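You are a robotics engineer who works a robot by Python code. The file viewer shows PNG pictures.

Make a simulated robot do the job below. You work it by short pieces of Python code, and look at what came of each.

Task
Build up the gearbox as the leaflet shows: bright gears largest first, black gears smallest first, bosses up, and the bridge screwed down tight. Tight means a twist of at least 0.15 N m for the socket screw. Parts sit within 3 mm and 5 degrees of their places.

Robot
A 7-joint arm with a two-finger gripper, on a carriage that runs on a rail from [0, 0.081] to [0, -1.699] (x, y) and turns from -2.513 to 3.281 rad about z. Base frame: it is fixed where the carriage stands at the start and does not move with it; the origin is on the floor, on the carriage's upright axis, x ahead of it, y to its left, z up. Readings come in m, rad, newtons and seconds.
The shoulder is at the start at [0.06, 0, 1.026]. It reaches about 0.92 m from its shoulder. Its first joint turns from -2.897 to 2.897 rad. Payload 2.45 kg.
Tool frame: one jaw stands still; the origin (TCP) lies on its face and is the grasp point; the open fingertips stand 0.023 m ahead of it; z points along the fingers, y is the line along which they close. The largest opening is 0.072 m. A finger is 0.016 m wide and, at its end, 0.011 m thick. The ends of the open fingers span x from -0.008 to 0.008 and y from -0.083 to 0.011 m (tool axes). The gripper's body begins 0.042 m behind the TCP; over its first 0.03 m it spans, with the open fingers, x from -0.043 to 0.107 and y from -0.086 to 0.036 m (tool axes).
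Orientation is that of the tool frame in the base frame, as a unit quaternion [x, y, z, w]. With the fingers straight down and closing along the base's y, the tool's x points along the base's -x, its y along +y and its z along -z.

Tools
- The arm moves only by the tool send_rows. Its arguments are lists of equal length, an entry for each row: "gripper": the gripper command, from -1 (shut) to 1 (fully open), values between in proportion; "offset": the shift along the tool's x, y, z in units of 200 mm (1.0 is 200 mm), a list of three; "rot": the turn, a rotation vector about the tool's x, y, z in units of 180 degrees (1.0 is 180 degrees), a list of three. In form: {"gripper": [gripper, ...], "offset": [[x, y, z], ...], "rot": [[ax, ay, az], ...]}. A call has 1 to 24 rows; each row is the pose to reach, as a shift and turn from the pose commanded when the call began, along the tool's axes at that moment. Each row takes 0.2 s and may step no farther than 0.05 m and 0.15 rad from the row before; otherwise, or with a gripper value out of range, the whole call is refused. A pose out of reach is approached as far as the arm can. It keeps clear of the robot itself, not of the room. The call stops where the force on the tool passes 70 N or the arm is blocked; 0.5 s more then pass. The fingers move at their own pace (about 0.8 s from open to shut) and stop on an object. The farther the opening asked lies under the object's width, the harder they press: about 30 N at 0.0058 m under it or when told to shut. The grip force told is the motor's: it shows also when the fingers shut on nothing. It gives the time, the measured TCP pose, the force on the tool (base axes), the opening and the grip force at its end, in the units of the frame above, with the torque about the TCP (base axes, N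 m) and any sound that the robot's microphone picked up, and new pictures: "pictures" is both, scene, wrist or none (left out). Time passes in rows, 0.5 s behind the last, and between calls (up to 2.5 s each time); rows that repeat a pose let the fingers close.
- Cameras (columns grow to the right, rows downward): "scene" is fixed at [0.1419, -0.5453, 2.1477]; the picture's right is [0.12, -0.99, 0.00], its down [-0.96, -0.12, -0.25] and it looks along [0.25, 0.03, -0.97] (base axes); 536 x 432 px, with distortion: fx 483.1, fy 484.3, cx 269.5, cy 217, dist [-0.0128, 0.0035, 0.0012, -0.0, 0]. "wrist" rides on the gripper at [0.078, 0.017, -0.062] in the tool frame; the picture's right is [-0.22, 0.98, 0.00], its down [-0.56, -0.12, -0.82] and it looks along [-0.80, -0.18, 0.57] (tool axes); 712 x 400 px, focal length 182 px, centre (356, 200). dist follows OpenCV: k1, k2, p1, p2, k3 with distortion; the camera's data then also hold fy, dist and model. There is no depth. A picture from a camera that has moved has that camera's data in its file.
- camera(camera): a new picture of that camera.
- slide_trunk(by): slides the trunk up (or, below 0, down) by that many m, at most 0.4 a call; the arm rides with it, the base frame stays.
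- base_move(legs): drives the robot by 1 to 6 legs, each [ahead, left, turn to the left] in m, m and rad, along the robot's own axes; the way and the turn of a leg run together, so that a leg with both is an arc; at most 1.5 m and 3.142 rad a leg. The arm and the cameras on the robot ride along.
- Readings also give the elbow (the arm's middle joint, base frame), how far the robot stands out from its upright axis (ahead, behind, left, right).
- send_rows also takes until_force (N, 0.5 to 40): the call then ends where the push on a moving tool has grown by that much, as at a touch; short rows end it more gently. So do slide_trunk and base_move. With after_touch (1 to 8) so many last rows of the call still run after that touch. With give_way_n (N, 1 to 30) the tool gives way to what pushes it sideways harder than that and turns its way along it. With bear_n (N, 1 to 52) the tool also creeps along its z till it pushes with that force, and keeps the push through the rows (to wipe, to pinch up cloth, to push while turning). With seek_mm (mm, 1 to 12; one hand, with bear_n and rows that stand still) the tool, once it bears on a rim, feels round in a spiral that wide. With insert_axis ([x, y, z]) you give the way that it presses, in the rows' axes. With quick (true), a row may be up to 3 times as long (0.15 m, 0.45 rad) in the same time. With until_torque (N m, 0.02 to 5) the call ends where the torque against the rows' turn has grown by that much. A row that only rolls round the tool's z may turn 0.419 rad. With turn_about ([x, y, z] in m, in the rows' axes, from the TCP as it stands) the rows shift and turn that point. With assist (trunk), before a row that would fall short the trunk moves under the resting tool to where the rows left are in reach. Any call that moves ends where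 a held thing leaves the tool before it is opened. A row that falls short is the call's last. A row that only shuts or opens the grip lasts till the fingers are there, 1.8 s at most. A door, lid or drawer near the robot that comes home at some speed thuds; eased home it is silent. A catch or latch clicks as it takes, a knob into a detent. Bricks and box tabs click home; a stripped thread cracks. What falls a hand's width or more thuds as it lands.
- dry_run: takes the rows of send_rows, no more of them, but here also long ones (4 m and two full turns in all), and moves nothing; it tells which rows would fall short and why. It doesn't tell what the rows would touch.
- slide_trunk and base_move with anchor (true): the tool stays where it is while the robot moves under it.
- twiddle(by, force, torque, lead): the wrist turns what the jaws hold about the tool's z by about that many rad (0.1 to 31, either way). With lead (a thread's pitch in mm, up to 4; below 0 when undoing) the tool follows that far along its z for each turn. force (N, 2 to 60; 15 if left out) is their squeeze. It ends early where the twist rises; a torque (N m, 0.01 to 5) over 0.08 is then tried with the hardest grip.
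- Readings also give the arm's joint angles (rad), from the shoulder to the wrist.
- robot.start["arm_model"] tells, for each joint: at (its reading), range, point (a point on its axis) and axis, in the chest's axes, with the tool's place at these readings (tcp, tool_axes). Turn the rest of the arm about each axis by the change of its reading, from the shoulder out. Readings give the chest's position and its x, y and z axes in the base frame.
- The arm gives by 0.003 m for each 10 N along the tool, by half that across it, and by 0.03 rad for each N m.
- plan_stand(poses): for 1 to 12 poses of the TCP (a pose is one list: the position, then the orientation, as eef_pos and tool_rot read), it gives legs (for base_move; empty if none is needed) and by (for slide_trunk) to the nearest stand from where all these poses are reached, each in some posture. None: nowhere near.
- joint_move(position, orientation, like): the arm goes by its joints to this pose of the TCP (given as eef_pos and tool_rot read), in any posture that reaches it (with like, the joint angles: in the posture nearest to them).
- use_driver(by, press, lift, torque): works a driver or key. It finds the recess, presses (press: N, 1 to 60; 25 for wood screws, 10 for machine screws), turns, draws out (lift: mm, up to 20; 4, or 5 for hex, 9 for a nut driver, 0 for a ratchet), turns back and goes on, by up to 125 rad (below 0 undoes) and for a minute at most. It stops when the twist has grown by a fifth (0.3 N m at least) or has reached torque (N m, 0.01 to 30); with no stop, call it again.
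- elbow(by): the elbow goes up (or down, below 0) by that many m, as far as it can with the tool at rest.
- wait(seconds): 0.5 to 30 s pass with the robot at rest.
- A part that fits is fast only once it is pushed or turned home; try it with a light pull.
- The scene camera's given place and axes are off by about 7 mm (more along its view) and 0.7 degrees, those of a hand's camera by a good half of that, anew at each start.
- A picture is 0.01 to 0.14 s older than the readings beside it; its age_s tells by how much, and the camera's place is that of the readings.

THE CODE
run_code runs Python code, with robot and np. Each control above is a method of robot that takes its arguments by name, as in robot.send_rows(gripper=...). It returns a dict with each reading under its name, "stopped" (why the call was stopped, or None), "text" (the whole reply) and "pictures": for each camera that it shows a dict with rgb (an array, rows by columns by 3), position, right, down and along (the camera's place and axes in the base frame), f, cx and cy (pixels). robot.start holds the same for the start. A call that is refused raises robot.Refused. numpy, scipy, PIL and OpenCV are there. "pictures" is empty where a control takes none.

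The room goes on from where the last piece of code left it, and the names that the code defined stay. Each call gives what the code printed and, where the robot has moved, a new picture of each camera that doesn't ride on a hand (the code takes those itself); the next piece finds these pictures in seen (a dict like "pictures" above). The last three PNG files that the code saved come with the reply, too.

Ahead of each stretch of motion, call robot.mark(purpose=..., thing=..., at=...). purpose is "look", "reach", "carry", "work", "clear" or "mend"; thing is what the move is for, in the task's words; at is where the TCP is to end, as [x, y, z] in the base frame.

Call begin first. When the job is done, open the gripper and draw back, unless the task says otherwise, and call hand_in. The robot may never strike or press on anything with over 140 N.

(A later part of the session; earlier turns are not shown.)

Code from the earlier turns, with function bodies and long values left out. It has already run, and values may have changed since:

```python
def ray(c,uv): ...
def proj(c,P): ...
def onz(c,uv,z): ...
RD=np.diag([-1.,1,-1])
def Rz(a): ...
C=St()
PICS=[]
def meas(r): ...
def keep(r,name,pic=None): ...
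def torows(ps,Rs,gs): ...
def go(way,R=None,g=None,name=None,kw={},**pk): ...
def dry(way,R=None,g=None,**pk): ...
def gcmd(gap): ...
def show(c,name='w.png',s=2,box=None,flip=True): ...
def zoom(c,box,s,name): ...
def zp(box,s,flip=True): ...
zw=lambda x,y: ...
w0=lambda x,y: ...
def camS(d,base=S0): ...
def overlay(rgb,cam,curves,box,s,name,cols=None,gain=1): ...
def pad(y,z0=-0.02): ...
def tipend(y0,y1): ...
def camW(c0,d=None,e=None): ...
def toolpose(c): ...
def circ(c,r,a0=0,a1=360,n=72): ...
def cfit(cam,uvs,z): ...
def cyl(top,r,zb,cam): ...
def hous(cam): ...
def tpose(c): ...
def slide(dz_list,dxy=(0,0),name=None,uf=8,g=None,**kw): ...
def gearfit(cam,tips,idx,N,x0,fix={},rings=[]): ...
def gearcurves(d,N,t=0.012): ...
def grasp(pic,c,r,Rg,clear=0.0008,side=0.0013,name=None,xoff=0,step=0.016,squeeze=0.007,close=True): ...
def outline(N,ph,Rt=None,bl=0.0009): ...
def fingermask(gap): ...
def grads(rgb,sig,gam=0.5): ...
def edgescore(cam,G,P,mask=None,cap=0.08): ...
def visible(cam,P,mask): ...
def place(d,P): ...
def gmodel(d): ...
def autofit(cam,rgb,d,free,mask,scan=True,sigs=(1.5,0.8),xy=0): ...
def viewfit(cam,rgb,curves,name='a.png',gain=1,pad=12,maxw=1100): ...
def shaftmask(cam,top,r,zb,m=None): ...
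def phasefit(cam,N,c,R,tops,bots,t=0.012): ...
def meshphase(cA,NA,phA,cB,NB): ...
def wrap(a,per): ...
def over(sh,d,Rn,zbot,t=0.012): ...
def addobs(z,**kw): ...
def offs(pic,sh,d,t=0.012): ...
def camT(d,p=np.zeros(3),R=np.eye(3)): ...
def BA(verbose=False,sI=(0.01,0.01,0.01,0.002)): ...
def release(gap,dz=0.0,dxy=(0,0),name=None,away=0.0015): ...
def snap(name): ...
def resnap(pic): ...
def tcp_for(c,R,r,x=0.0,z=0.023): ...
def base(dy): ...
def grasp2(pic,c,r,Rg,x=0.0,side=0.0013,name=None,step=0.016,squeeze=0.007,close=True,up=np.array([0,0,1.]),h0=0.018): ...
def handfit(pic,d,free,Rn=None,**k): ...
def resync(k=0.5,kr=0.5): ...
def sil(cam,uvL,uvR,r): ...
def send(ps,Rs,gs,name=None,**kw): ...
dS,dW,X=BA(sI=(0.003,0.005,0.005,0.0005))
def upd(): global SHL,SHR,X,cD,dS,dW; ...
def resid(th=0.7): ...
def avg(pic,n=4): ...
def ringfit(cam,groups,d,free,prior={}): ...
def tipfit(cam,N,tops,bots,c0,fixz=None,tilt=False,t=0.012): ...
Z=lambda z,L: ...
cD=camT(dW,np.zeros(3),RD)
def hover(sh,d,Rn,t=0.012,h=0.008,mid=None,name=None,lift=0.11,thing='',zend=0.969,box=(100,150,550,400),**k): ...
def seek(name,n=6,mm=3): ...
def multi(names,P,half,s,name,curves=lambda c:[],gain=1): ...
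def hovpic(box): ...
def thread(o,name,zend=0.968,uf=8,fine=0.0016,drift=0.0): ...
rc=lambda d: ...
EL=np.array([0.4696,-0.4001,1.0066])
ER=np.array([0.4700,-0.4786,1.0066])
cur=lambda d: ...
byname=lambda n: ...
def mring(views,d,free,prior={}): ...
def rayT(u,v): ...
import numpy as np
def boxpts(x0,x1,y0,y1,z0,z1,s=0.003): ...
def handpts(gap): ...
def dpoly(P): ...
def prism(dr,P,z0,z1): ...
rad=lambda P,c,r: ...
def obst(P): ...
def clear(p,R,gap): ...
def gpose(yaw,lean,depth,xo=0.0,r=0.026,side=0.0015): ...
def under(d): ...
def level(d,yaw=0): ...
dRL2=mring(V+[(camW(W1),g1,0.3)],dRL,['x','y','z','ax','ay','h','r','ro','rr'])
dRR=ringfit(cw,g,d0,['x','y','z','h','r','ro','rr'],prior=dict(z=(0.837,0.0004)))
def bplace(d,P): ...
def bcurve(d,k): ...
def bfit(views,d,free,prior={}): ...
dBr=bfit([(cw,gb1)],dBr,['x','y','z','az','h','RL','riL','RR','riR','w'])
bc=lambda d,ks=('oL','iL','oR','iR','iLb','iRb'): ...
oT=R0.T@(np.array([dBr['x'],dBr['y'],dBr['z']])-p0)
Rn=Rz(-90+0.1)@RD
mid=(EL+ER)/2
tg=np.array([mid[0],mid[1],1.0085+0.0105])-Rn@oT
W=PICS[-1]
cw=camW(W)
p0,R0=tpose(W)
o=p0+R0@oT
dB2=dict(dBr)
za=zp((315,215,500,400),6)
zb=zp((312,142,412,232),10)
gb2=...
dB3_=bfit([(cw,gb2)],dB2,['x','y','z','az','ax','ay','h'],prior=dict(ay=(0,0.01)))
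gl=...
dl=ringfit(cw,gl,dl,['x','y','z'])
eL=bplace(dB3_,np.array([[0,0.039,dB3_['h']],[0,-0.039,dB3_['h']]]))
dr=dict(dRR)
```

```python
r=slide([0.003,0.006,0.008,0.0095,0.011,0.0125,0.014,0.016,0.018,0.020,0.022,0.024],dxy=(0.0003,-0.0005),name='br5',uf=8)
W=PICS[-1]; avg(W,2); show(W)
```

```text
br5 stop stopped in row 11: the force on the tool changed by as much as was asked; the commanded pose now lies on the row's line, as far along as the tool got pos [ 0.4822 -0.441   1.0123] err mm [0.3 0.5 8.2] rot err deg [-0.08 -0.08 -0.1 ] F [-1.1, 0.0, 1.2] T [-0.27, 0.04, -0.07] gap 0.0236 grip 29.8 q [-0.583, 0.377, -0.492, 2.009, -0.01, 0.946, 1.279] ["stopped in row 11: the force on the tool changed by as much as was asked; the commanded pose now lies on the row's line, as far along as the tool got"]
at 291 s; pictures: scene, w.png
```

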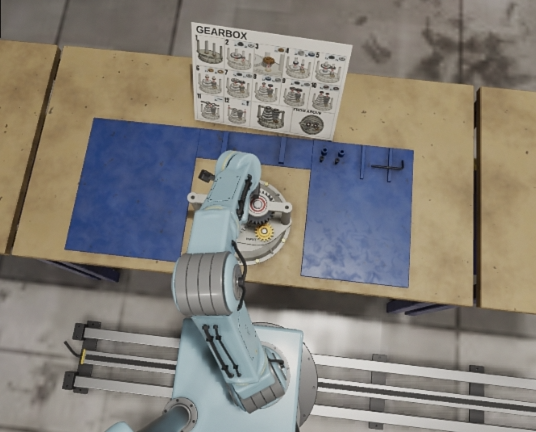

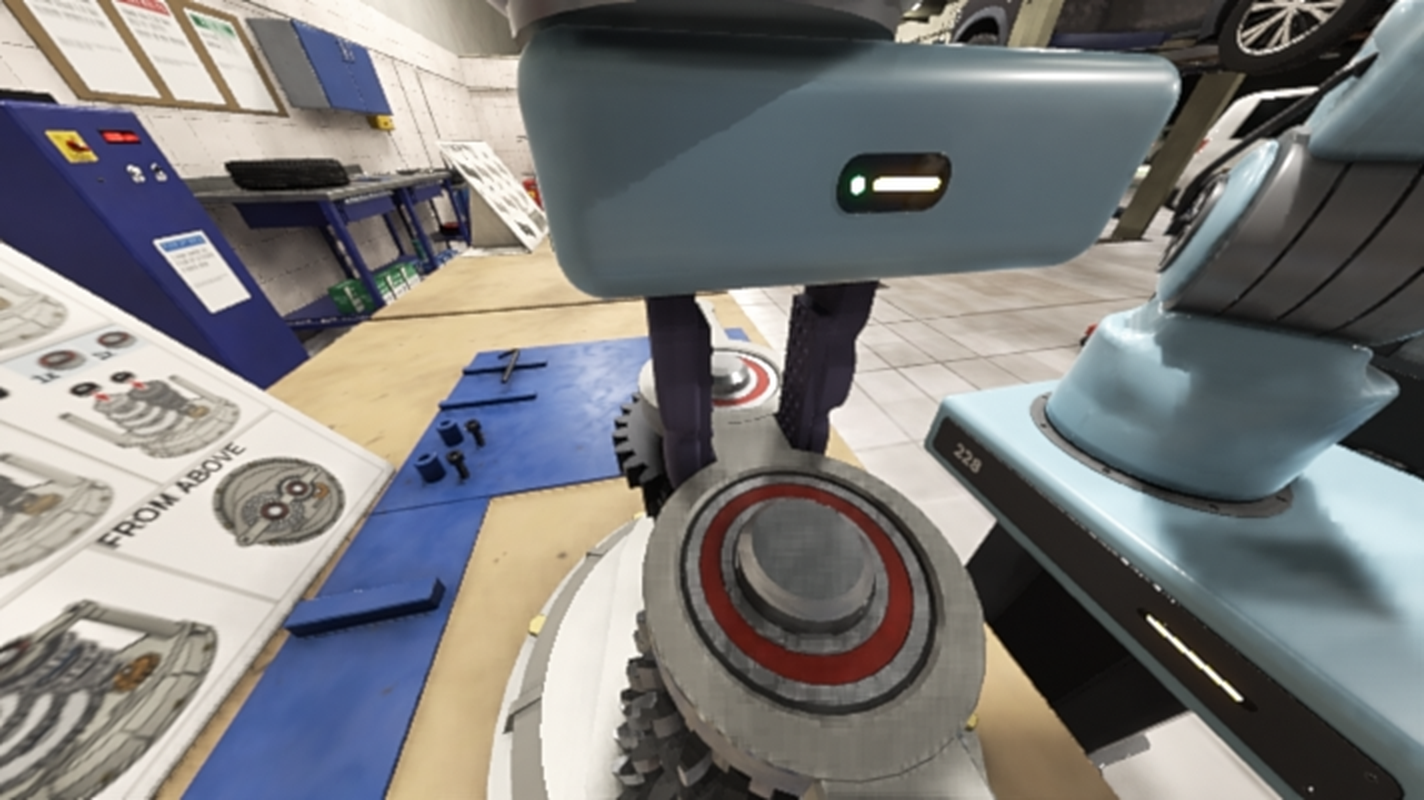

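```python
robot.mark(purpose='clear',thing='bridge',at=[0.484,-0.441,1.05])
r=release(0.031,name='br6',away=0.003)
S=X['scr1'].copy()
tg=np.array([S[0]-0.002,S[1]+0.0115,0.893])
robot.mark(purpose='reach',thing='first socket screw',at=[0.6717,-0.630,0.870])
way=[C.p+[0,0,0.05],[0.60,-0.56,1.04],tg+[0,0,0.05],tg]
r=go(way,RD,gcmd(0.024),name='sc1',rnd=0.04,rspan=(0.12,0.85),gspan=(0.3,0.7))
W=PICS[-1]; avg(W,3); show(W); cw=camW(W)
z=viewfit(cw,W['rgb'],[circ(S,0.007),circ([S[0],S[1],0.826],0.004)],'a.png',pad=26,gain=1.6)
zoom(byname('br6'),(300,140,510,400),4,'b.png')
```

```text
br6 stop None pos [ 0.4868 -0.44    1.0129] err mm [1.9 1.5 0.6] rot err deg [-0.08 -0.08 -0.1 ] F [-0.2, -0.4, -0.4] T [0.01, 0.0, -0.01] gap 0.0318 grip 0.0 q [-0.578, 0.386, -0.49, 1.997, -0.01, 0.951, 1.274] []
[]
sc1 stop None pos [ 0.6714 -0.6231  0.8934] err mm [1.9 3.  0.4] rot err deg [ 0.    0.11 -0.11] F [-0.1, 0.3, 0.4] T [0.01, -0.03, -0.03] gap 0.0237 grip 0.1 q [0.131, 0.901, -0.07, 1.342, -0.211, 1.056, -0.497] []
a.png (336, 214, 408, 302) 10
at 295 s; pictures: scene, w.png, a.png, b.png
```

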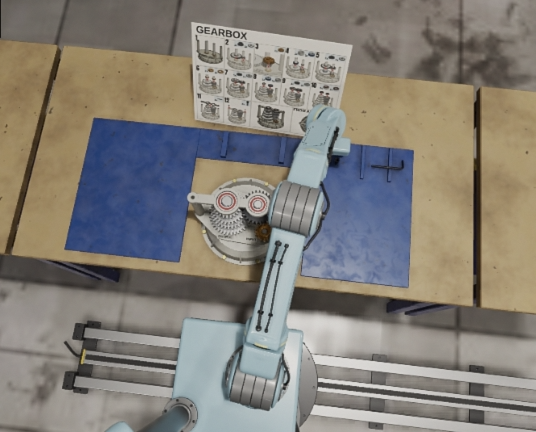

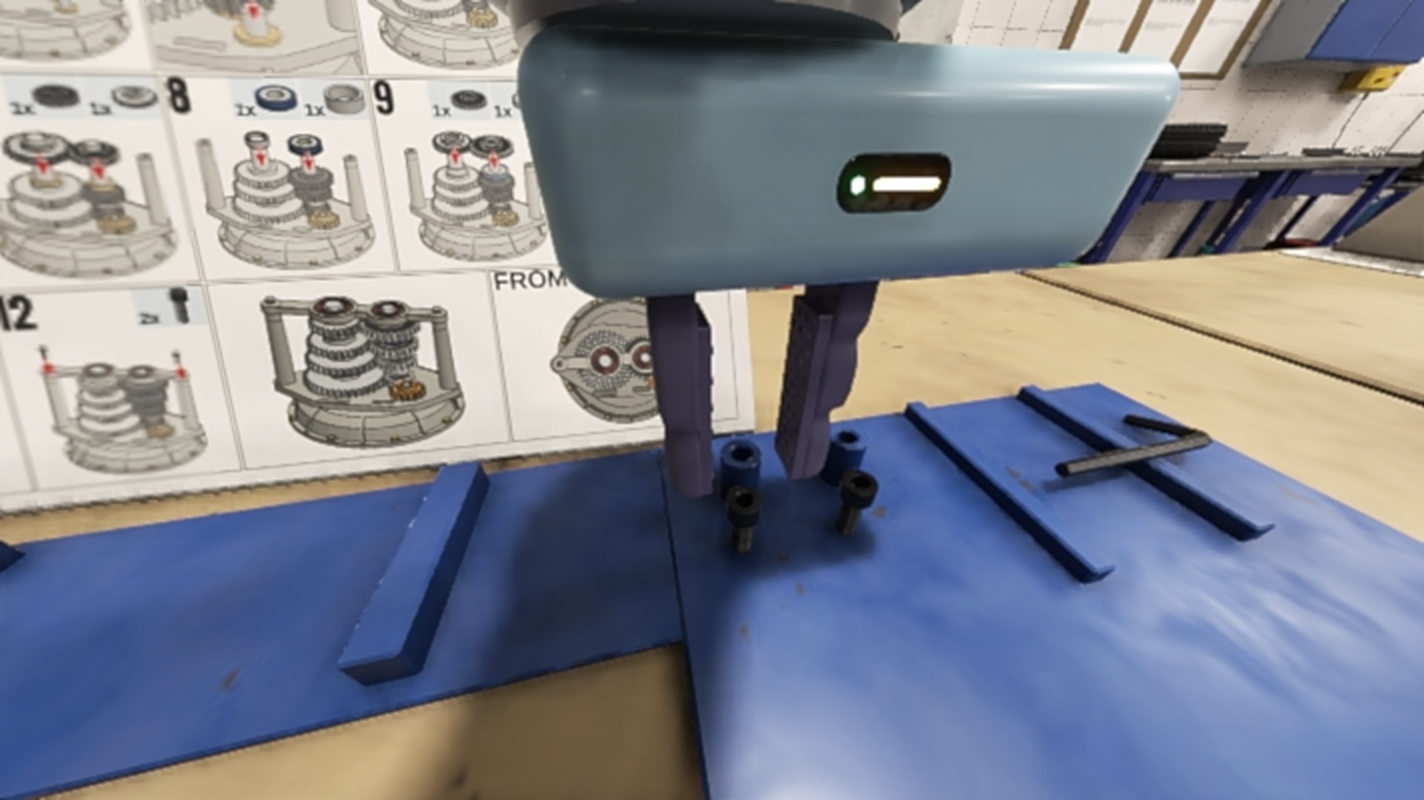

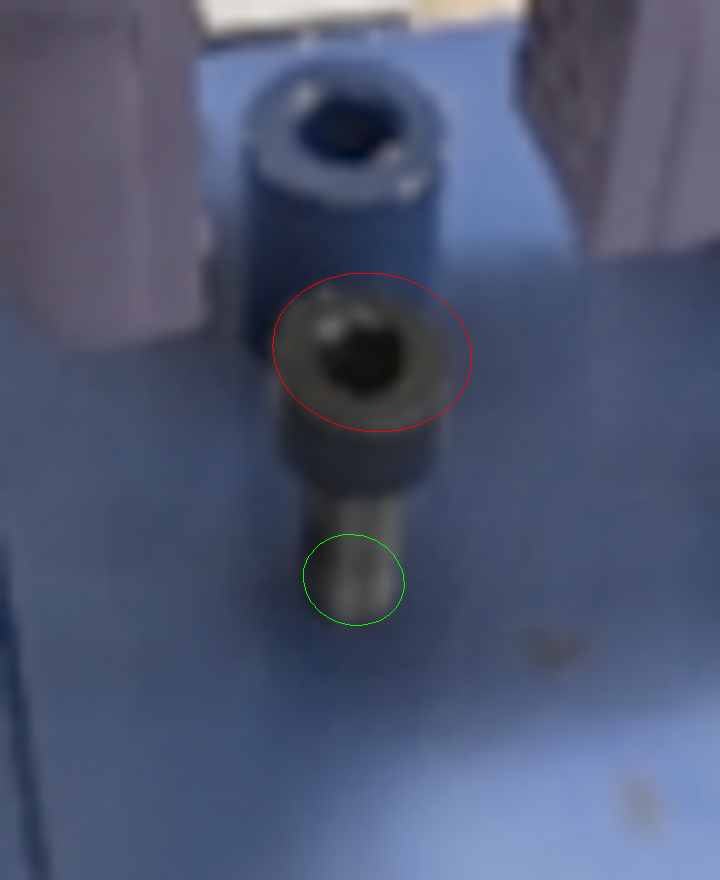

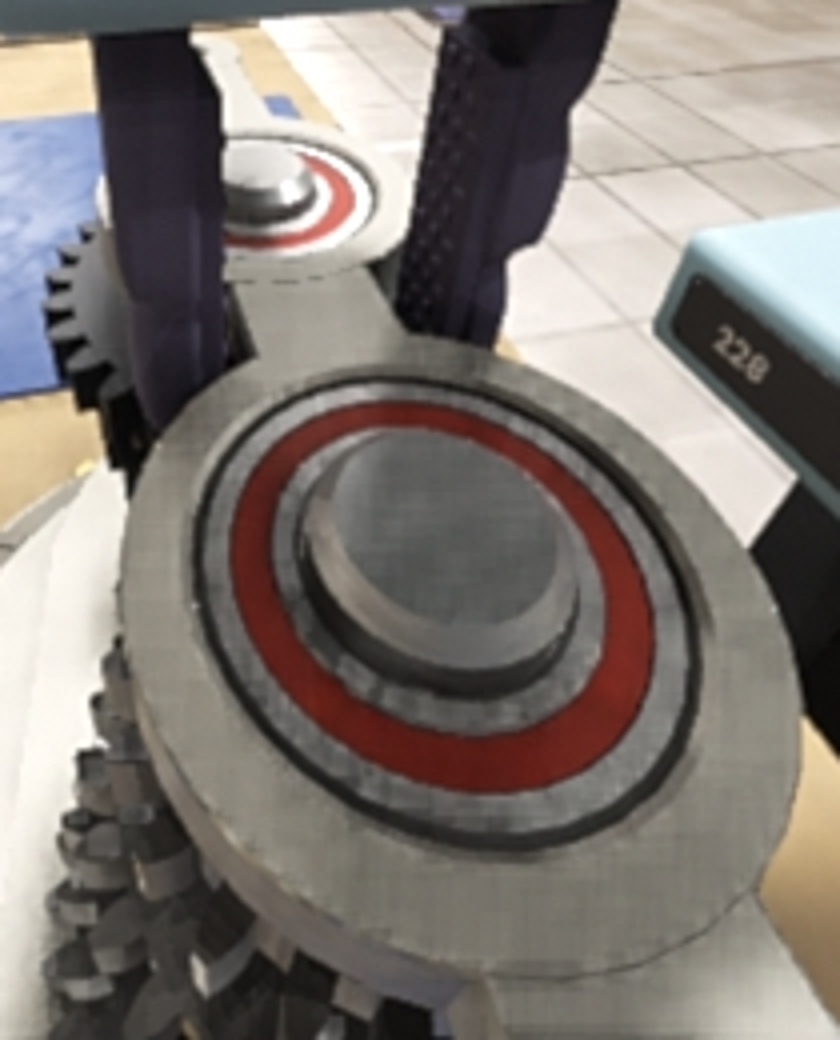

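```python
avg(W,6)
overlay(W['rgb'],cw,[],(350,205,450,285),11,'a.png',gain=2.0)
Wc=byname('c2a'); overlay(Wc['rgb'],camW(Wc),[],(5,215,175,290),7,'b.png',gain=1.8)
Wr=byname('br5'); overlay(Wr['rgb'],camW(Wr),[],(200,200,260,250),14,'c.png',gain=1.8)
```

```text
at 295 s; pictures: a.png, b.png, c.png
```

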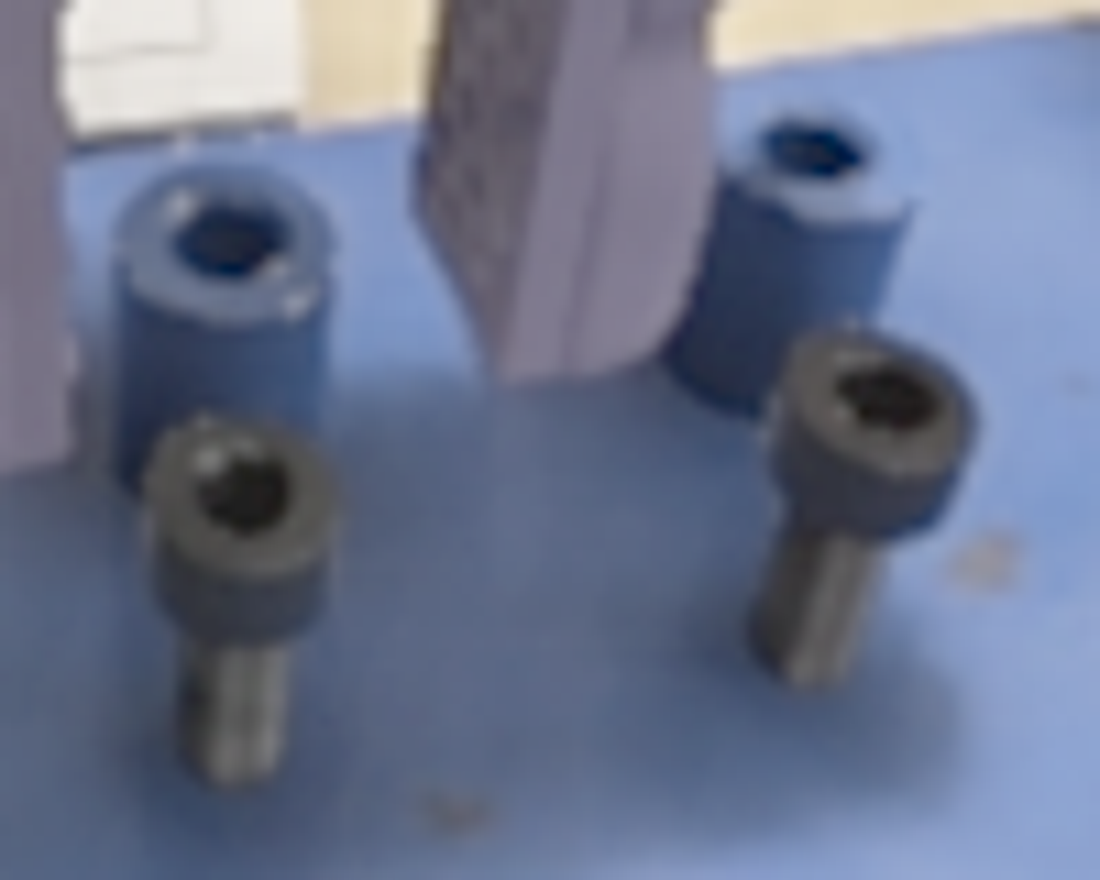

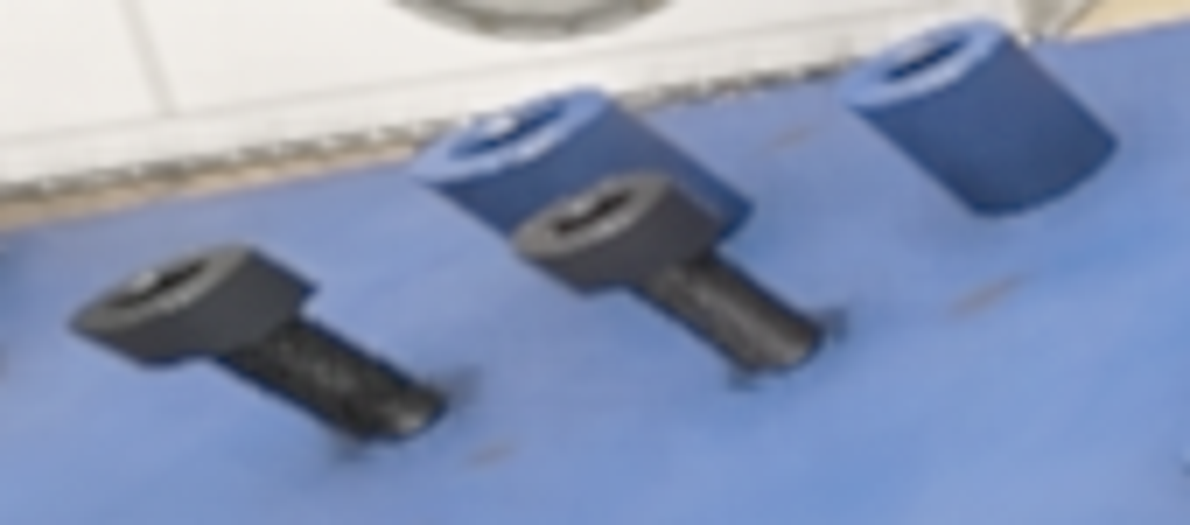

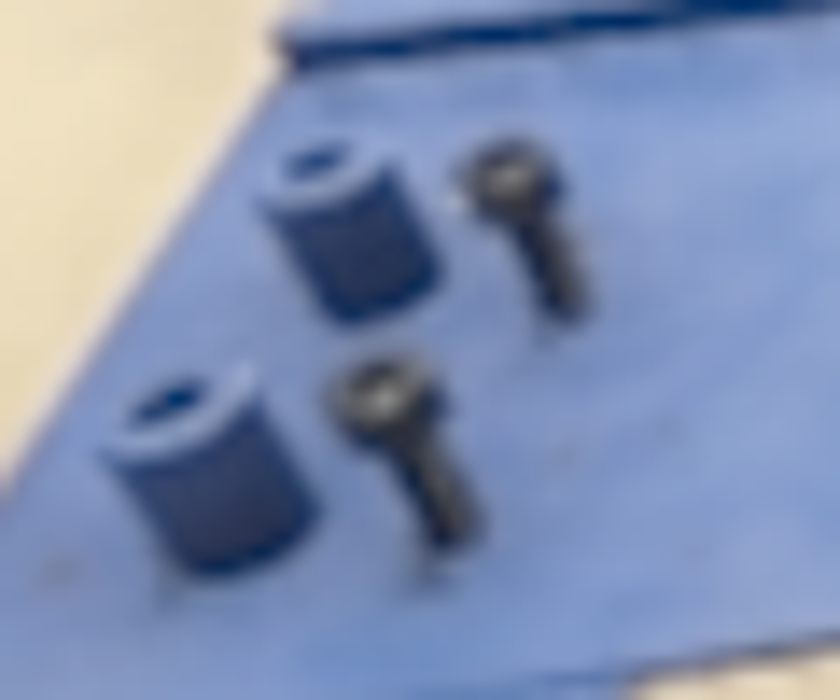

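```python
za=zp((350,205,450,285),11); zb=zp((5,215,175,290),7); zc=zp((200,200,260,250),14)
def tr(obs):
    A=np.zeros((3,3)); b=np.zeros(3)
    for cam,uv in obs:
        d=ray(cam,uv)[0]; M=np.eye(3)-np.outer(d,d); A+=M; b+=M@cam['position']
    P=np.linalg.solve(A,b); return P,[np.round(proj(c,P[None])[0]-uv,1) for c,uv in obs]
cc,cr=camW(Wc),camW(Wr)
for nm,o in dict(h1=[(cw,za(243,497)),(cc,zb(162,291)),(cr,zc(385,395))],h2=[(cw,za(885,400)),(cc,zb(592,215)),(cr,zc(510,175))],t1=[(cw,za(235,745)),(cc,zb(398,415)),(cr,zc(452,530))],t2=[(cw,za(805,650)),(cc,zb(778,347)),(cr,zc(565,305))]).items(): print(nm,tr(o))
def scr(c,L=0.020,H=0.008,r=0.0065): c=np.array(c); return [circ(c,r),circ(c-[0,0,H],r),circ(c-[0,0,H],.004),circ(c-[0,0,H+L],.004)]
s1=tr([(cw,za(243,497)),(cc,zb(162,291)),(cr,zc(385,395))])[0]; s2=tr([(cw,za(885,400)),(cc,zb(592,215)),(cr,zc(510,175))])[0]
overlay(W['rgb'],cw,scr(s1)+scr(s2),(350,205,450,285),11,'a.png',gain=2.0,cols=['red']*8)
overlay(Wc['rgb'],cc,scr(s1)+scr(s2),(5,215,175,290),7,'b.png',gain=1.8,cols=['red']*8)
```

```text
h1 (array([ 0.671 , -0.6362,  0.8531]), [array([ 0.7, -0.2]), array([-0.3, -1.3]), array([0.5, 0.6])])
h2 (array([ 0.6697, -0.6808,  0.8531]), [array([0.7, 0. ]), array([-0.1, -1.7]), array([0.6, 0.6])])
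t1 (array([ 0.6713, -0.6368,  0.8272]), [array([0.8, 1.3]), array([-0.1, -0.6]), array([-0.4,  0.2])])
t2 (array([ 0.6698, -0.681 ,  0.8272]), [array([0.5, 1.4]), array([ 0.2, -0.6]), array([-0.4,  0. ])])
at 295 s; pictures: a.png, b.png
```

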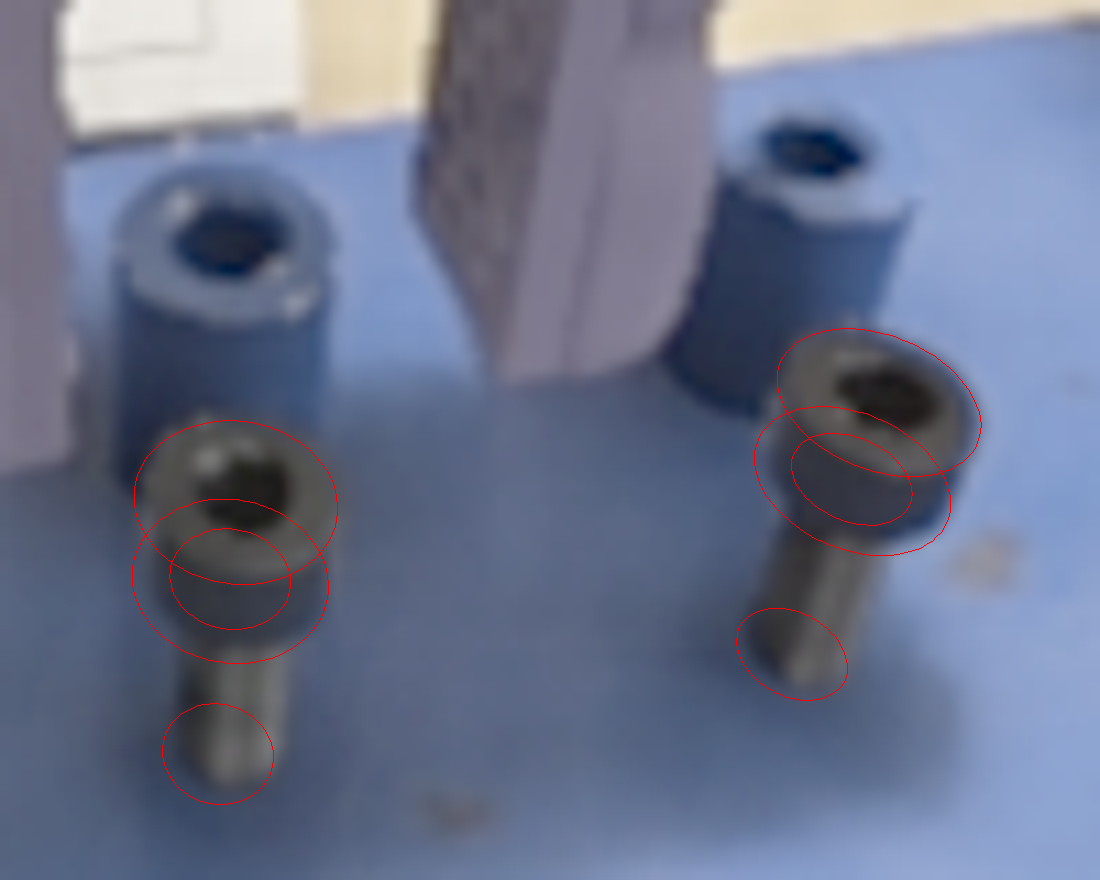

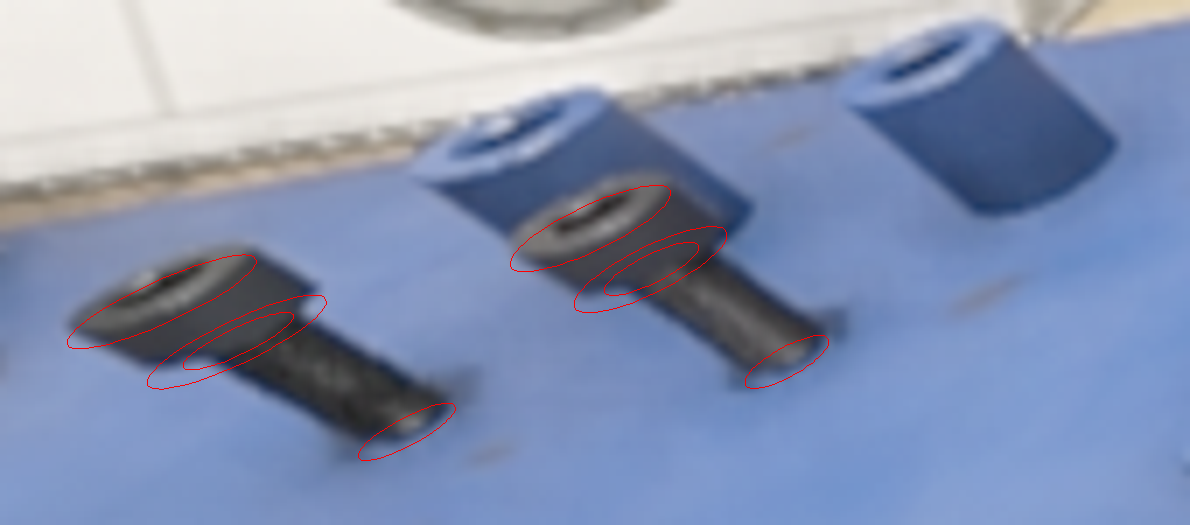

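```python
p0,R0=tpose(W); print(p0,W['cp'])
tg=np.array([0.671,-0.6367+0.0100,0.8700])+(W['cp']-p0)*np.array([0.6,0.6,1])
ps=[tg+[0,0,h] for h in (0.015,0.007,0.002,0.0)]
r=send(ps,[RD]*len(ps),[gcmd(0.022)]*len(ps),'sc2')
W=PICS[-1]; avg(W,5); cw=camW(W)
overlay(W['rgb'],cD,scr([0,-0.010,-0.017],H=0.007,r=0.0062),(335,195,415,285),11,'a.png',gain=2.0,cols=['red']*8)
```

```text
[ 0.6706 -0.6241  0.8932] [ 0.6695 -0.6261  0.893 ]
sc2 stop None pos [ 0.6716 -0.6255  0.8693] err mm [ 1.3  2.4 -0.5] rot err deg [ 0.    0.11 -0.11] F [0.0, 0.0, 0.5] T [0.02, -0.02, 0.02] gap 0.0218 grip 0.2 q [0.136, 0.939, -0.066, 1.347, -0.195, 1.004, -0.483] []
at 297 s; pictures: scene, a.png
```

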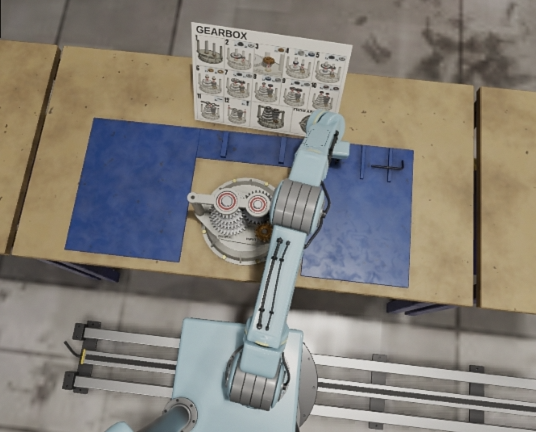

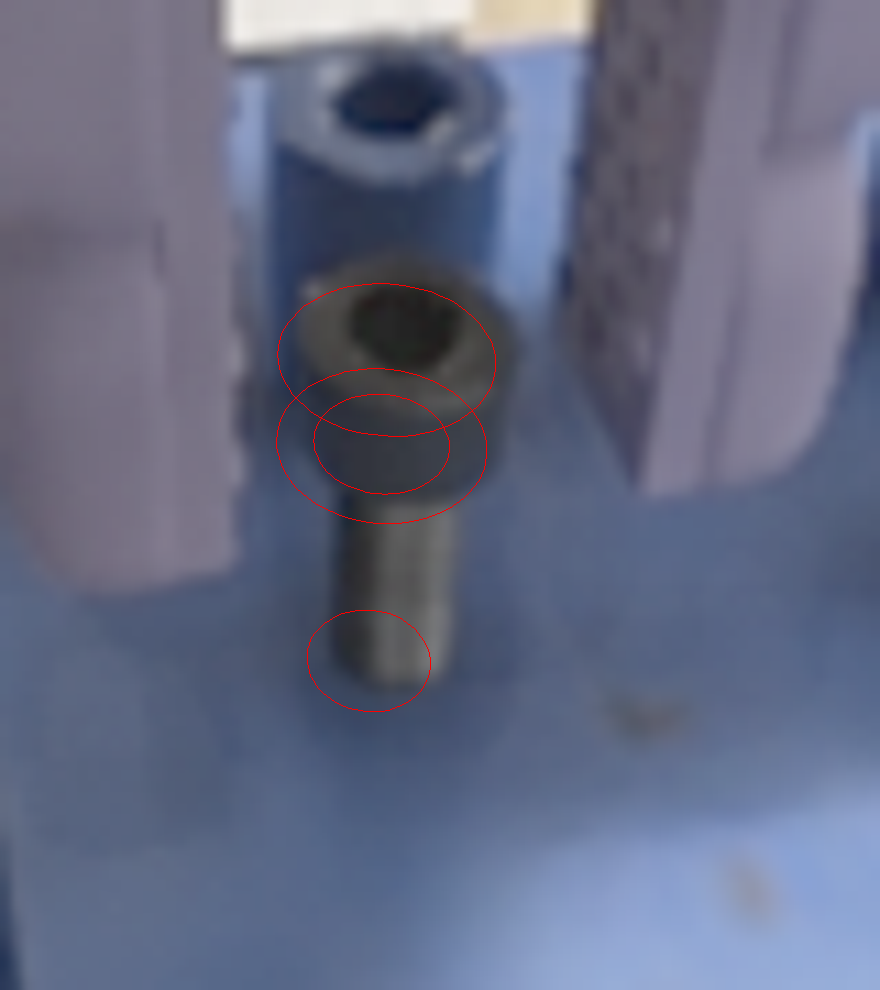

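```python
za=zp((335,195,415,285),11)
for zz in (-0.015,-0.016,-0.017): print(zz,onz(cD,za(405,329),zz),onz(cD,za(395,638),zz-0.027))
W1=byname('sc1')
print(tr([(cw,za(405,329)),(camW(W1),zp((350,205,450,285),11)(243,497)),(cc,zb(162,291)),(cr,zc(385,395))]),tpose(W)[0])
```

```text
-0.015 [[-0.0001 -0.011  -0.015 ]] [[-0.0002 -0.0116 -0.042 ]]
-0.016 [[ 0.001  -0.0113 -0.016 ]] [[ 0.0005 -0.0119 -0.043 ]]
-0.017 [[ 0.002  -0.0117 -0.017 ]] [[ 0.0013 -0.0121 -0.044 ]]
(array([ 0.6711, -0.6366,  0.8533]), [array([ 1.1, -1.4]), array([0.1, 0.2]), array([-0.7, -1. ]), array([0.6, 0.8])]) [ 0.671  -0.6262  0.8696]
at 297 s; pictures: none, as the robot has not moved
```

```python
t2=C.p+[0.0004,-0.0046,0.0008]
r=send([C.p+(t2-C.p)*0.6,t2,t2,t2,t2],[RD]*5,[gcmd(0.019),gcmd(0.016),gcmd(0.0135),gcmd(0.009),-1],'sc3')
W=PICS[-1]; avg(W,5); cw=camW(W)
overlay(W['rgb'],cD,scr([0,-0.0056,-0.0166],H=0.007,r=0.0063),(325,195,405,285),11,'a.png',gain=2.0,cols=['red']*8)
```

```text
sc3 stop None pos [ 0.6708 -0.6317  0.8718] err mm [0.1 0.8 1.2] rot err deg [ 0.    0.11 -0.11] F [1.1, -0.4, 0.8] T [-0.05, 0.02, 0.0] gap 0.0115 grip 30.0 q [0.145, 0.939, -0.066, 1.34, -0.197, 1.012, -0.494] ['mean force: [0.39, -0.35, -0.09]']
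at 298 s; pictures: scene, a.png
```

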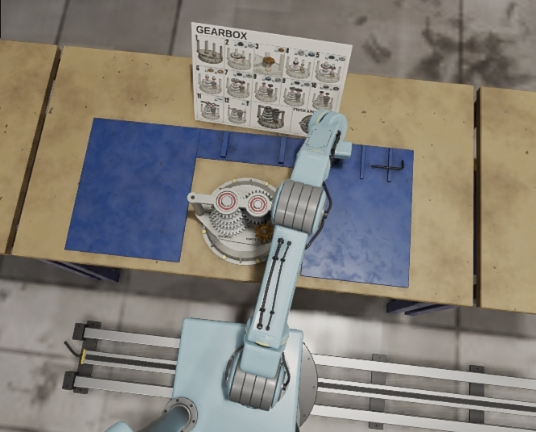

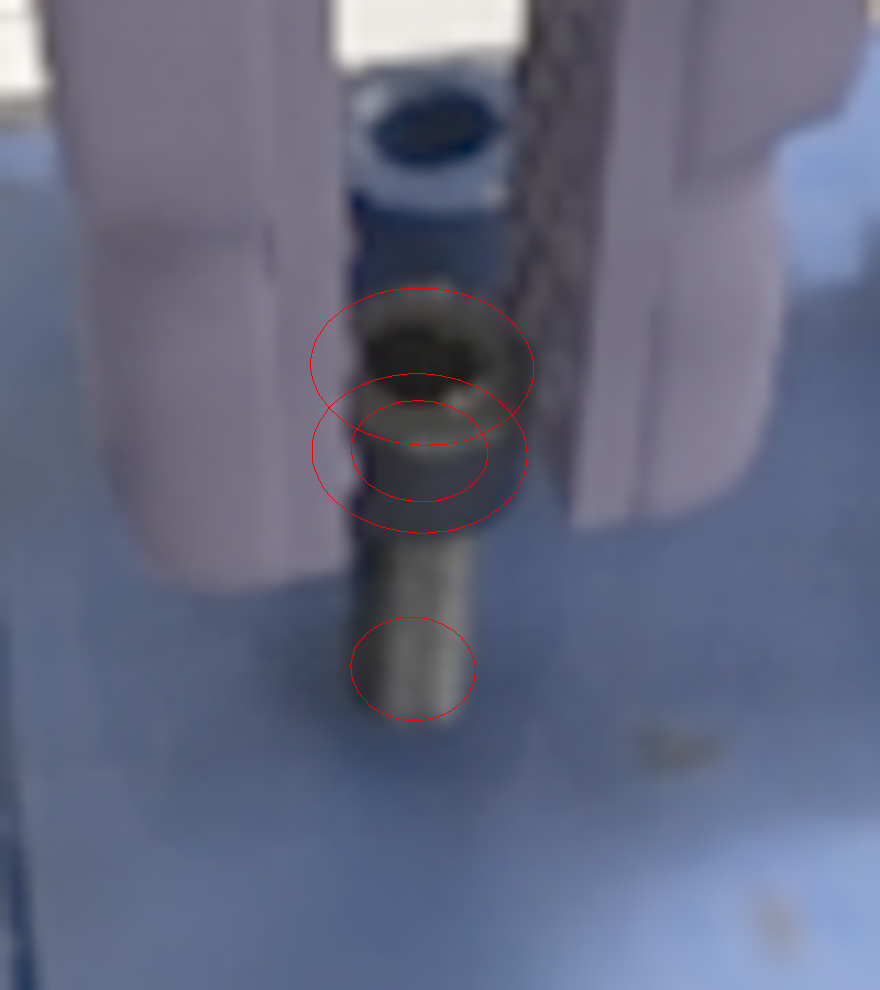

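```python
tipH=np.array([0.0006,-0.0056,-0.0443])
PR=np.array([0.4699,-0.5512,1.002])
tg=PR+[0,0,0.005]-tipH
robot.mark(purpose='carry',thing='first socket screw',at=[float(tg[0]),float(tg[1]),1.034])
r=go([C.p+[0,0,0.09],[0.56,-0.585,1.07],tg+[0,0,0.02],tg],RD,-1,name='sc4',rnd=0.05)
W=PICS[-1]; avg(W,5); cw=camW(W); show(W)
overlay(W['rgb'],cw,scr(tpose(W)[0]+[0.0006,-0.0056,-0.017],H=0.007,r=0.0063)+[circ(PR,0.0045)],(315,205,415,305),9,'a.png',gain=1.3,cols=['red']*4+['lime'])
```

```text
sc4 stop None pos [ 0.4713 -0.5442  1.052 ] err mm [2.  1.4 0.7] rot err deg [ 0.23 -0.11  0.23] F [-0.6, 0.7, 0.0] T [0.02, -0.01, 0.03] gap 0.0115 grip 30.0 q [-0.003, 0.246, -0.073, 2.012, -0.253, 1.033, -0.36] []
at 301 s; pictures: scene, w.png, a.png
```

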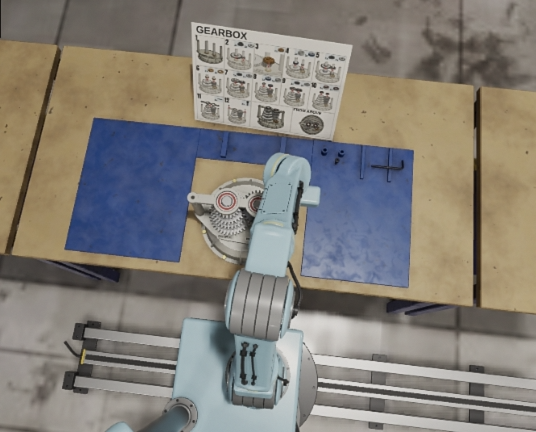

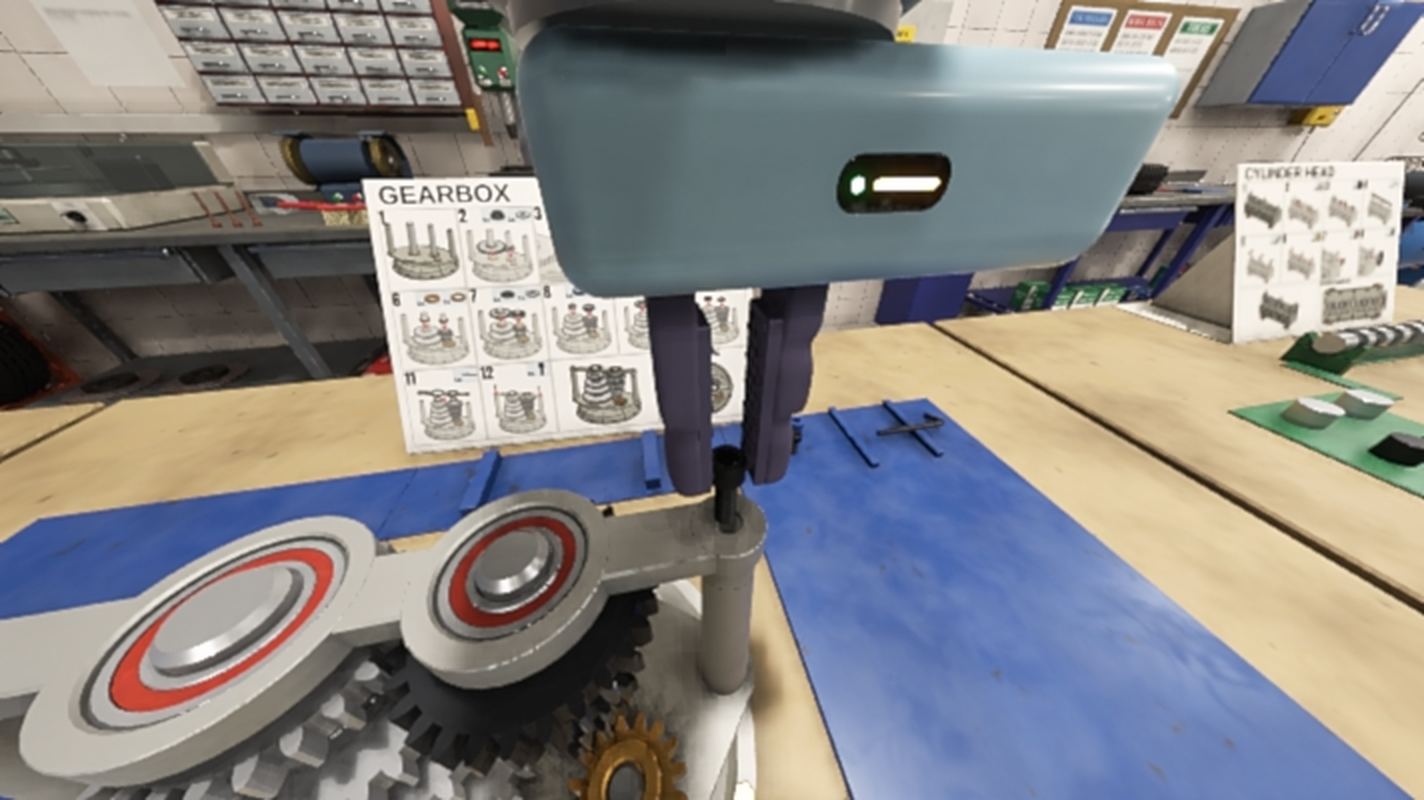

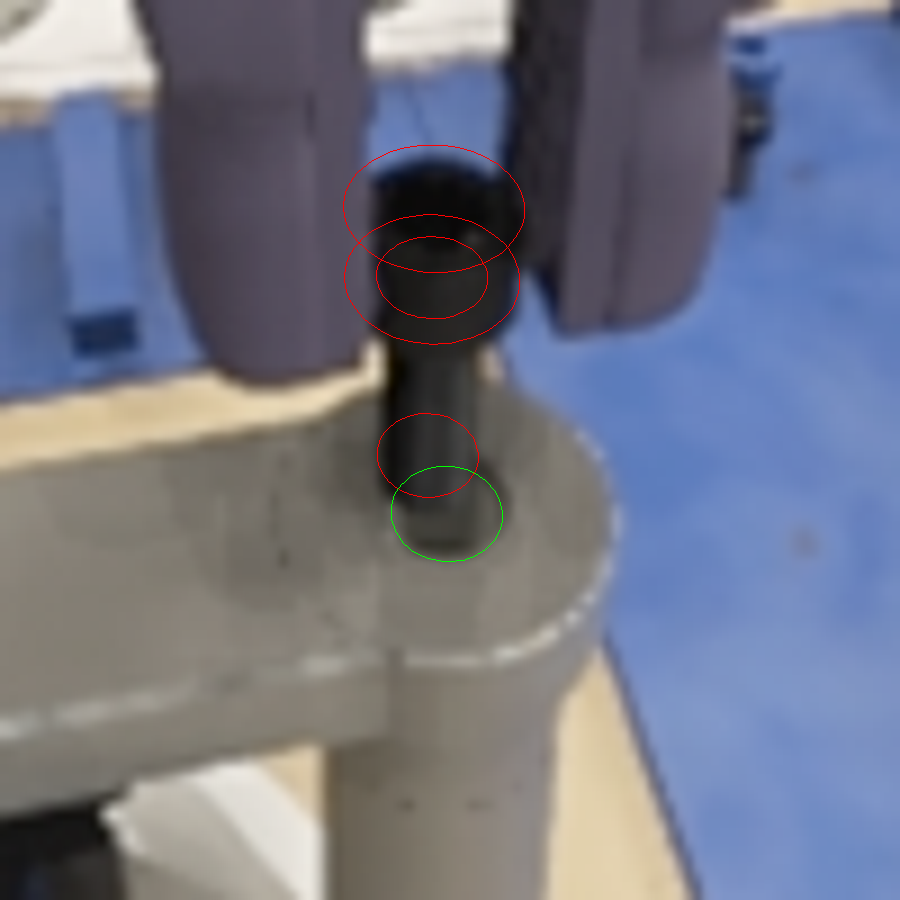

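```python
overlay(W['rgb'],cw,[],(340,215,395,295),12,'a.png',gain=2.4)
overlay(W['rgb'],cw,[X[k][None] for k in X]+[circ(X['shL'],.0105),circ(X['shR'],.008)],(0,180,450,400),3,'b.png',cols=['red']*len(X)+['lime']*4)
print(tpose(W)[0],C.p)
```

```text
[ 0.4705 -0.5442  1.0521] [ 0.4693 -0.5456  1.0513]
at 301 s; pictures: a.png, b.png
```

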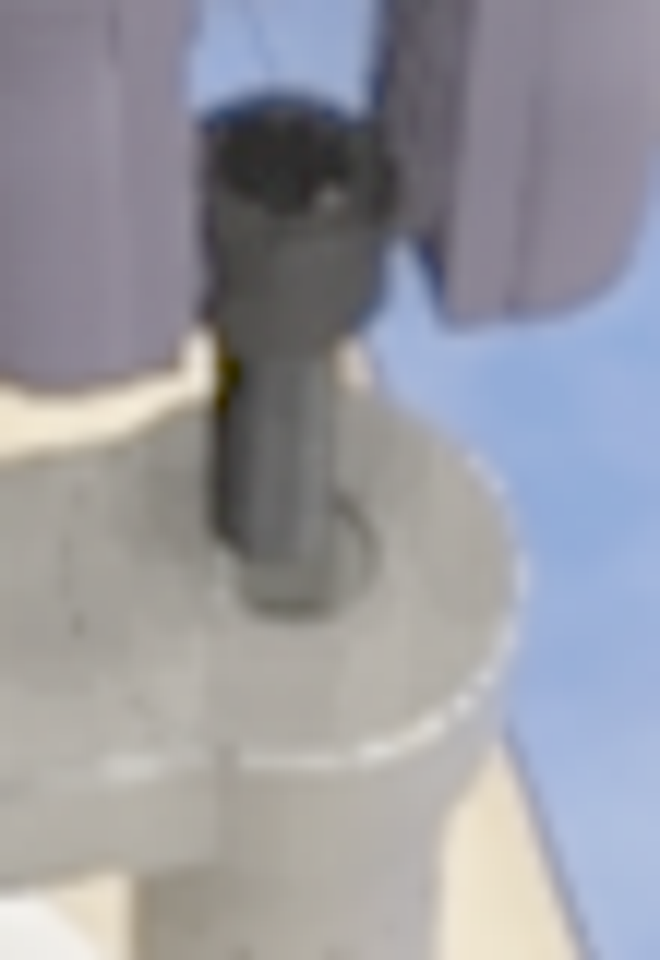

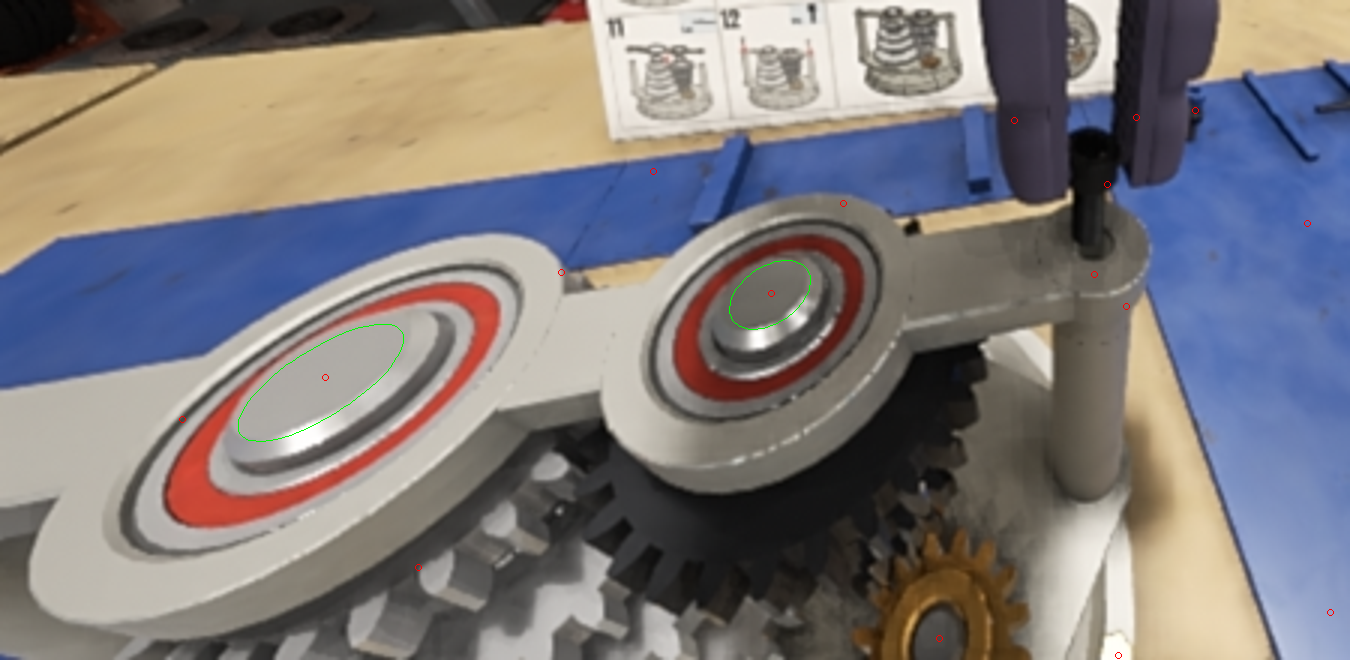

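```python
za=zp((340,215,395,295),12)
print('hole',onz(cw,za(303,553),1.002),onz(cw,za(303,553),1.001))
for zz in (-0.017,-0.018,-0.019): print(zz,onz(cD,za(285,165),zz),onz(cD,za(275,512),zz-0.027))
```

```text
hole [[ 0.4705 -0.5518  1.002 ]] [[ 0.4712 -0.552   1.001 ]]
-0.017 [[-0.0003 -0.0058 -0.017 ]] [[-0.0014 -0.0055 -0.044 ]]
-0.018 [[ 0.0007 -0.0061 -0.018 ]] [[-0.0007 -0.0057 -0.045 ]]
-0.019 [[ 0.0017 -0.0063 -0.019 ]] [[ 0.0001 -0.0059 -0.046 ]]
at 301 s; pictures: none, as the robot has not moved
```

```python
r=slide([0.002,0.004,0.006,0.008,0.011,0.014,0.016,0.018,0.020,0.022],dxy=(0.0,-0.0013),name='sc5',uf=4)
W=PICS[-1]; avg(W,4); cw=camW(W)
overlay(W['rgb'],cw,[],(335,210,400,290),11,'a.png',gain=2.2)
print(tpose(W)[0],C.p)
```

```text
sc5 stop stopped in row 9: the force on the tool changed by as much as was asked; the commanded pose now lies on the row's line, as far along as the tool got pos [ 0.4694 -0.5454  1.0336] err mm [0.1 1.5 4.3] rot err deg [ 0.23 -0.11  0.23] F [-0.2, 0.5, -0.1] T [-0.01, 0.0, -0.02] gap 0.0115 grip 29.9 q [0.0, 0.271, -0.073, 2.04, -0.23, 0.97, -0.346] ["stopped in row 9: the force on the tool changed by as much as was asked; the commanded pose now lies on the row's line, as far along as the tool got"]
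[ 0.4695 -0.5459  1.0341] [ 0.4693 -0.5469  1.0336]
at 303 s; pictures: scene, a.png
```

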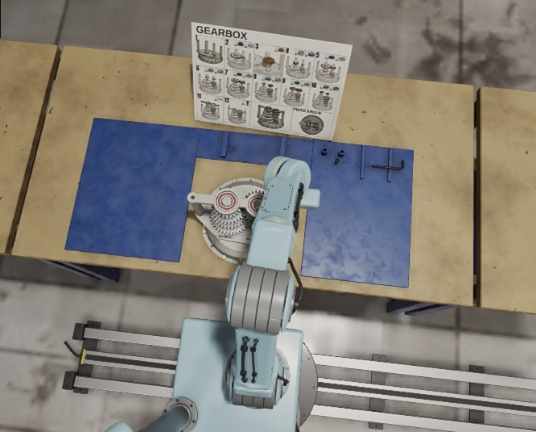

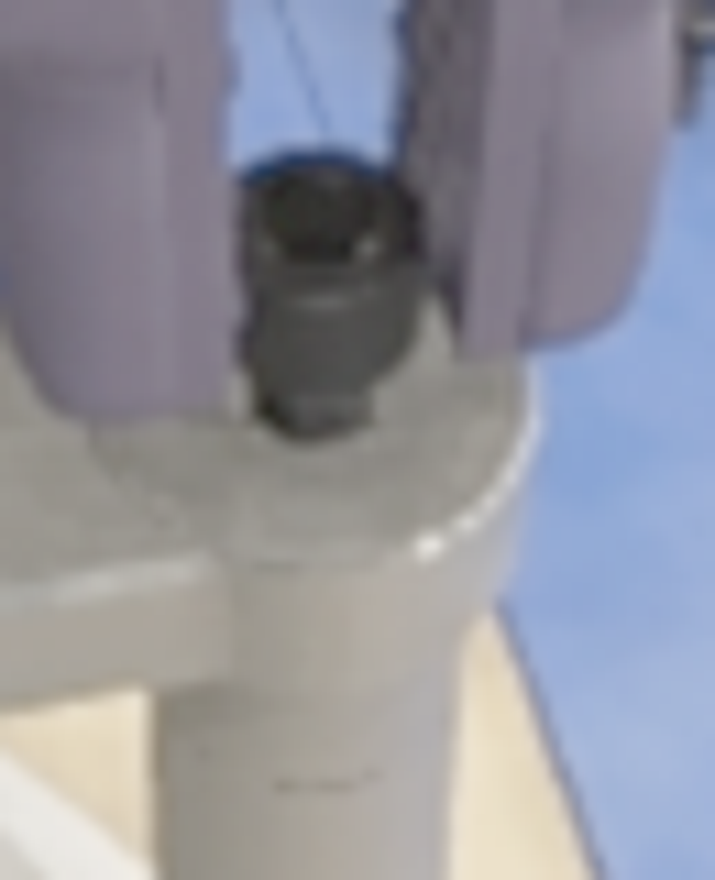

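```python
robot.mark(purpose='work',thing='first socket screw',at=[0.4694,-0.5458,1.027])
def tw(name,**k):
    r=robot.twiddle(**k); print(r['text']); C.last=r
    C.p,C.R=meas(r); C.g=gcmd(r['finger_gap'])
    rr=robot.camera(camera='wrist'); rr2=dict(r); rr2['pictures']=rr['pictures']; keep(rr2,name); W=PICS[-1]; avg(W,4); return W
W=tw('sc6',by=12.6,force=15,lead=1.25)
show(W); cw=camW(W)
overlay(W['rgb'],cw,[],(335,205,415,290),10,'a.png',gain=2.2)
```

```text
time_s: 332.1
eef_pos: [0.4633, -0.5504, 1.0323]
tool_rot: [-0.503, 0.864, 0.007, -0.003]
contact_force: [0.3, 0.1, 0.4]
torque: [0.02, 0.01, 0.02]
finger_gap: 0.0118
grip_force: 30.5
joint angles: [-0.791, 1.415, -2.011, 2.054, 0.279, 2.421, 2.951]
elbow: [0.3644, -0.2625, 1.1032]
trunk travel left (down, up): [-0.508, 0.082]
robot x, y, heading: [-0.0001, -0.5235, 0.004]
stands out: [0.543, 0.228, 0.814, 1.387]
chest position: [0.0001, -0.5232, 1.026]
chest axes: [[1.0, 0.005, 0.0], [-0.005, 1.0, 0.0], [0.0, 0.0, 1.0]]
fingers rolled: 6.004
strokes: 5
stopped: the arm has no room for the strokes
at 332 s; pictures: scene, w.png, a.png
```

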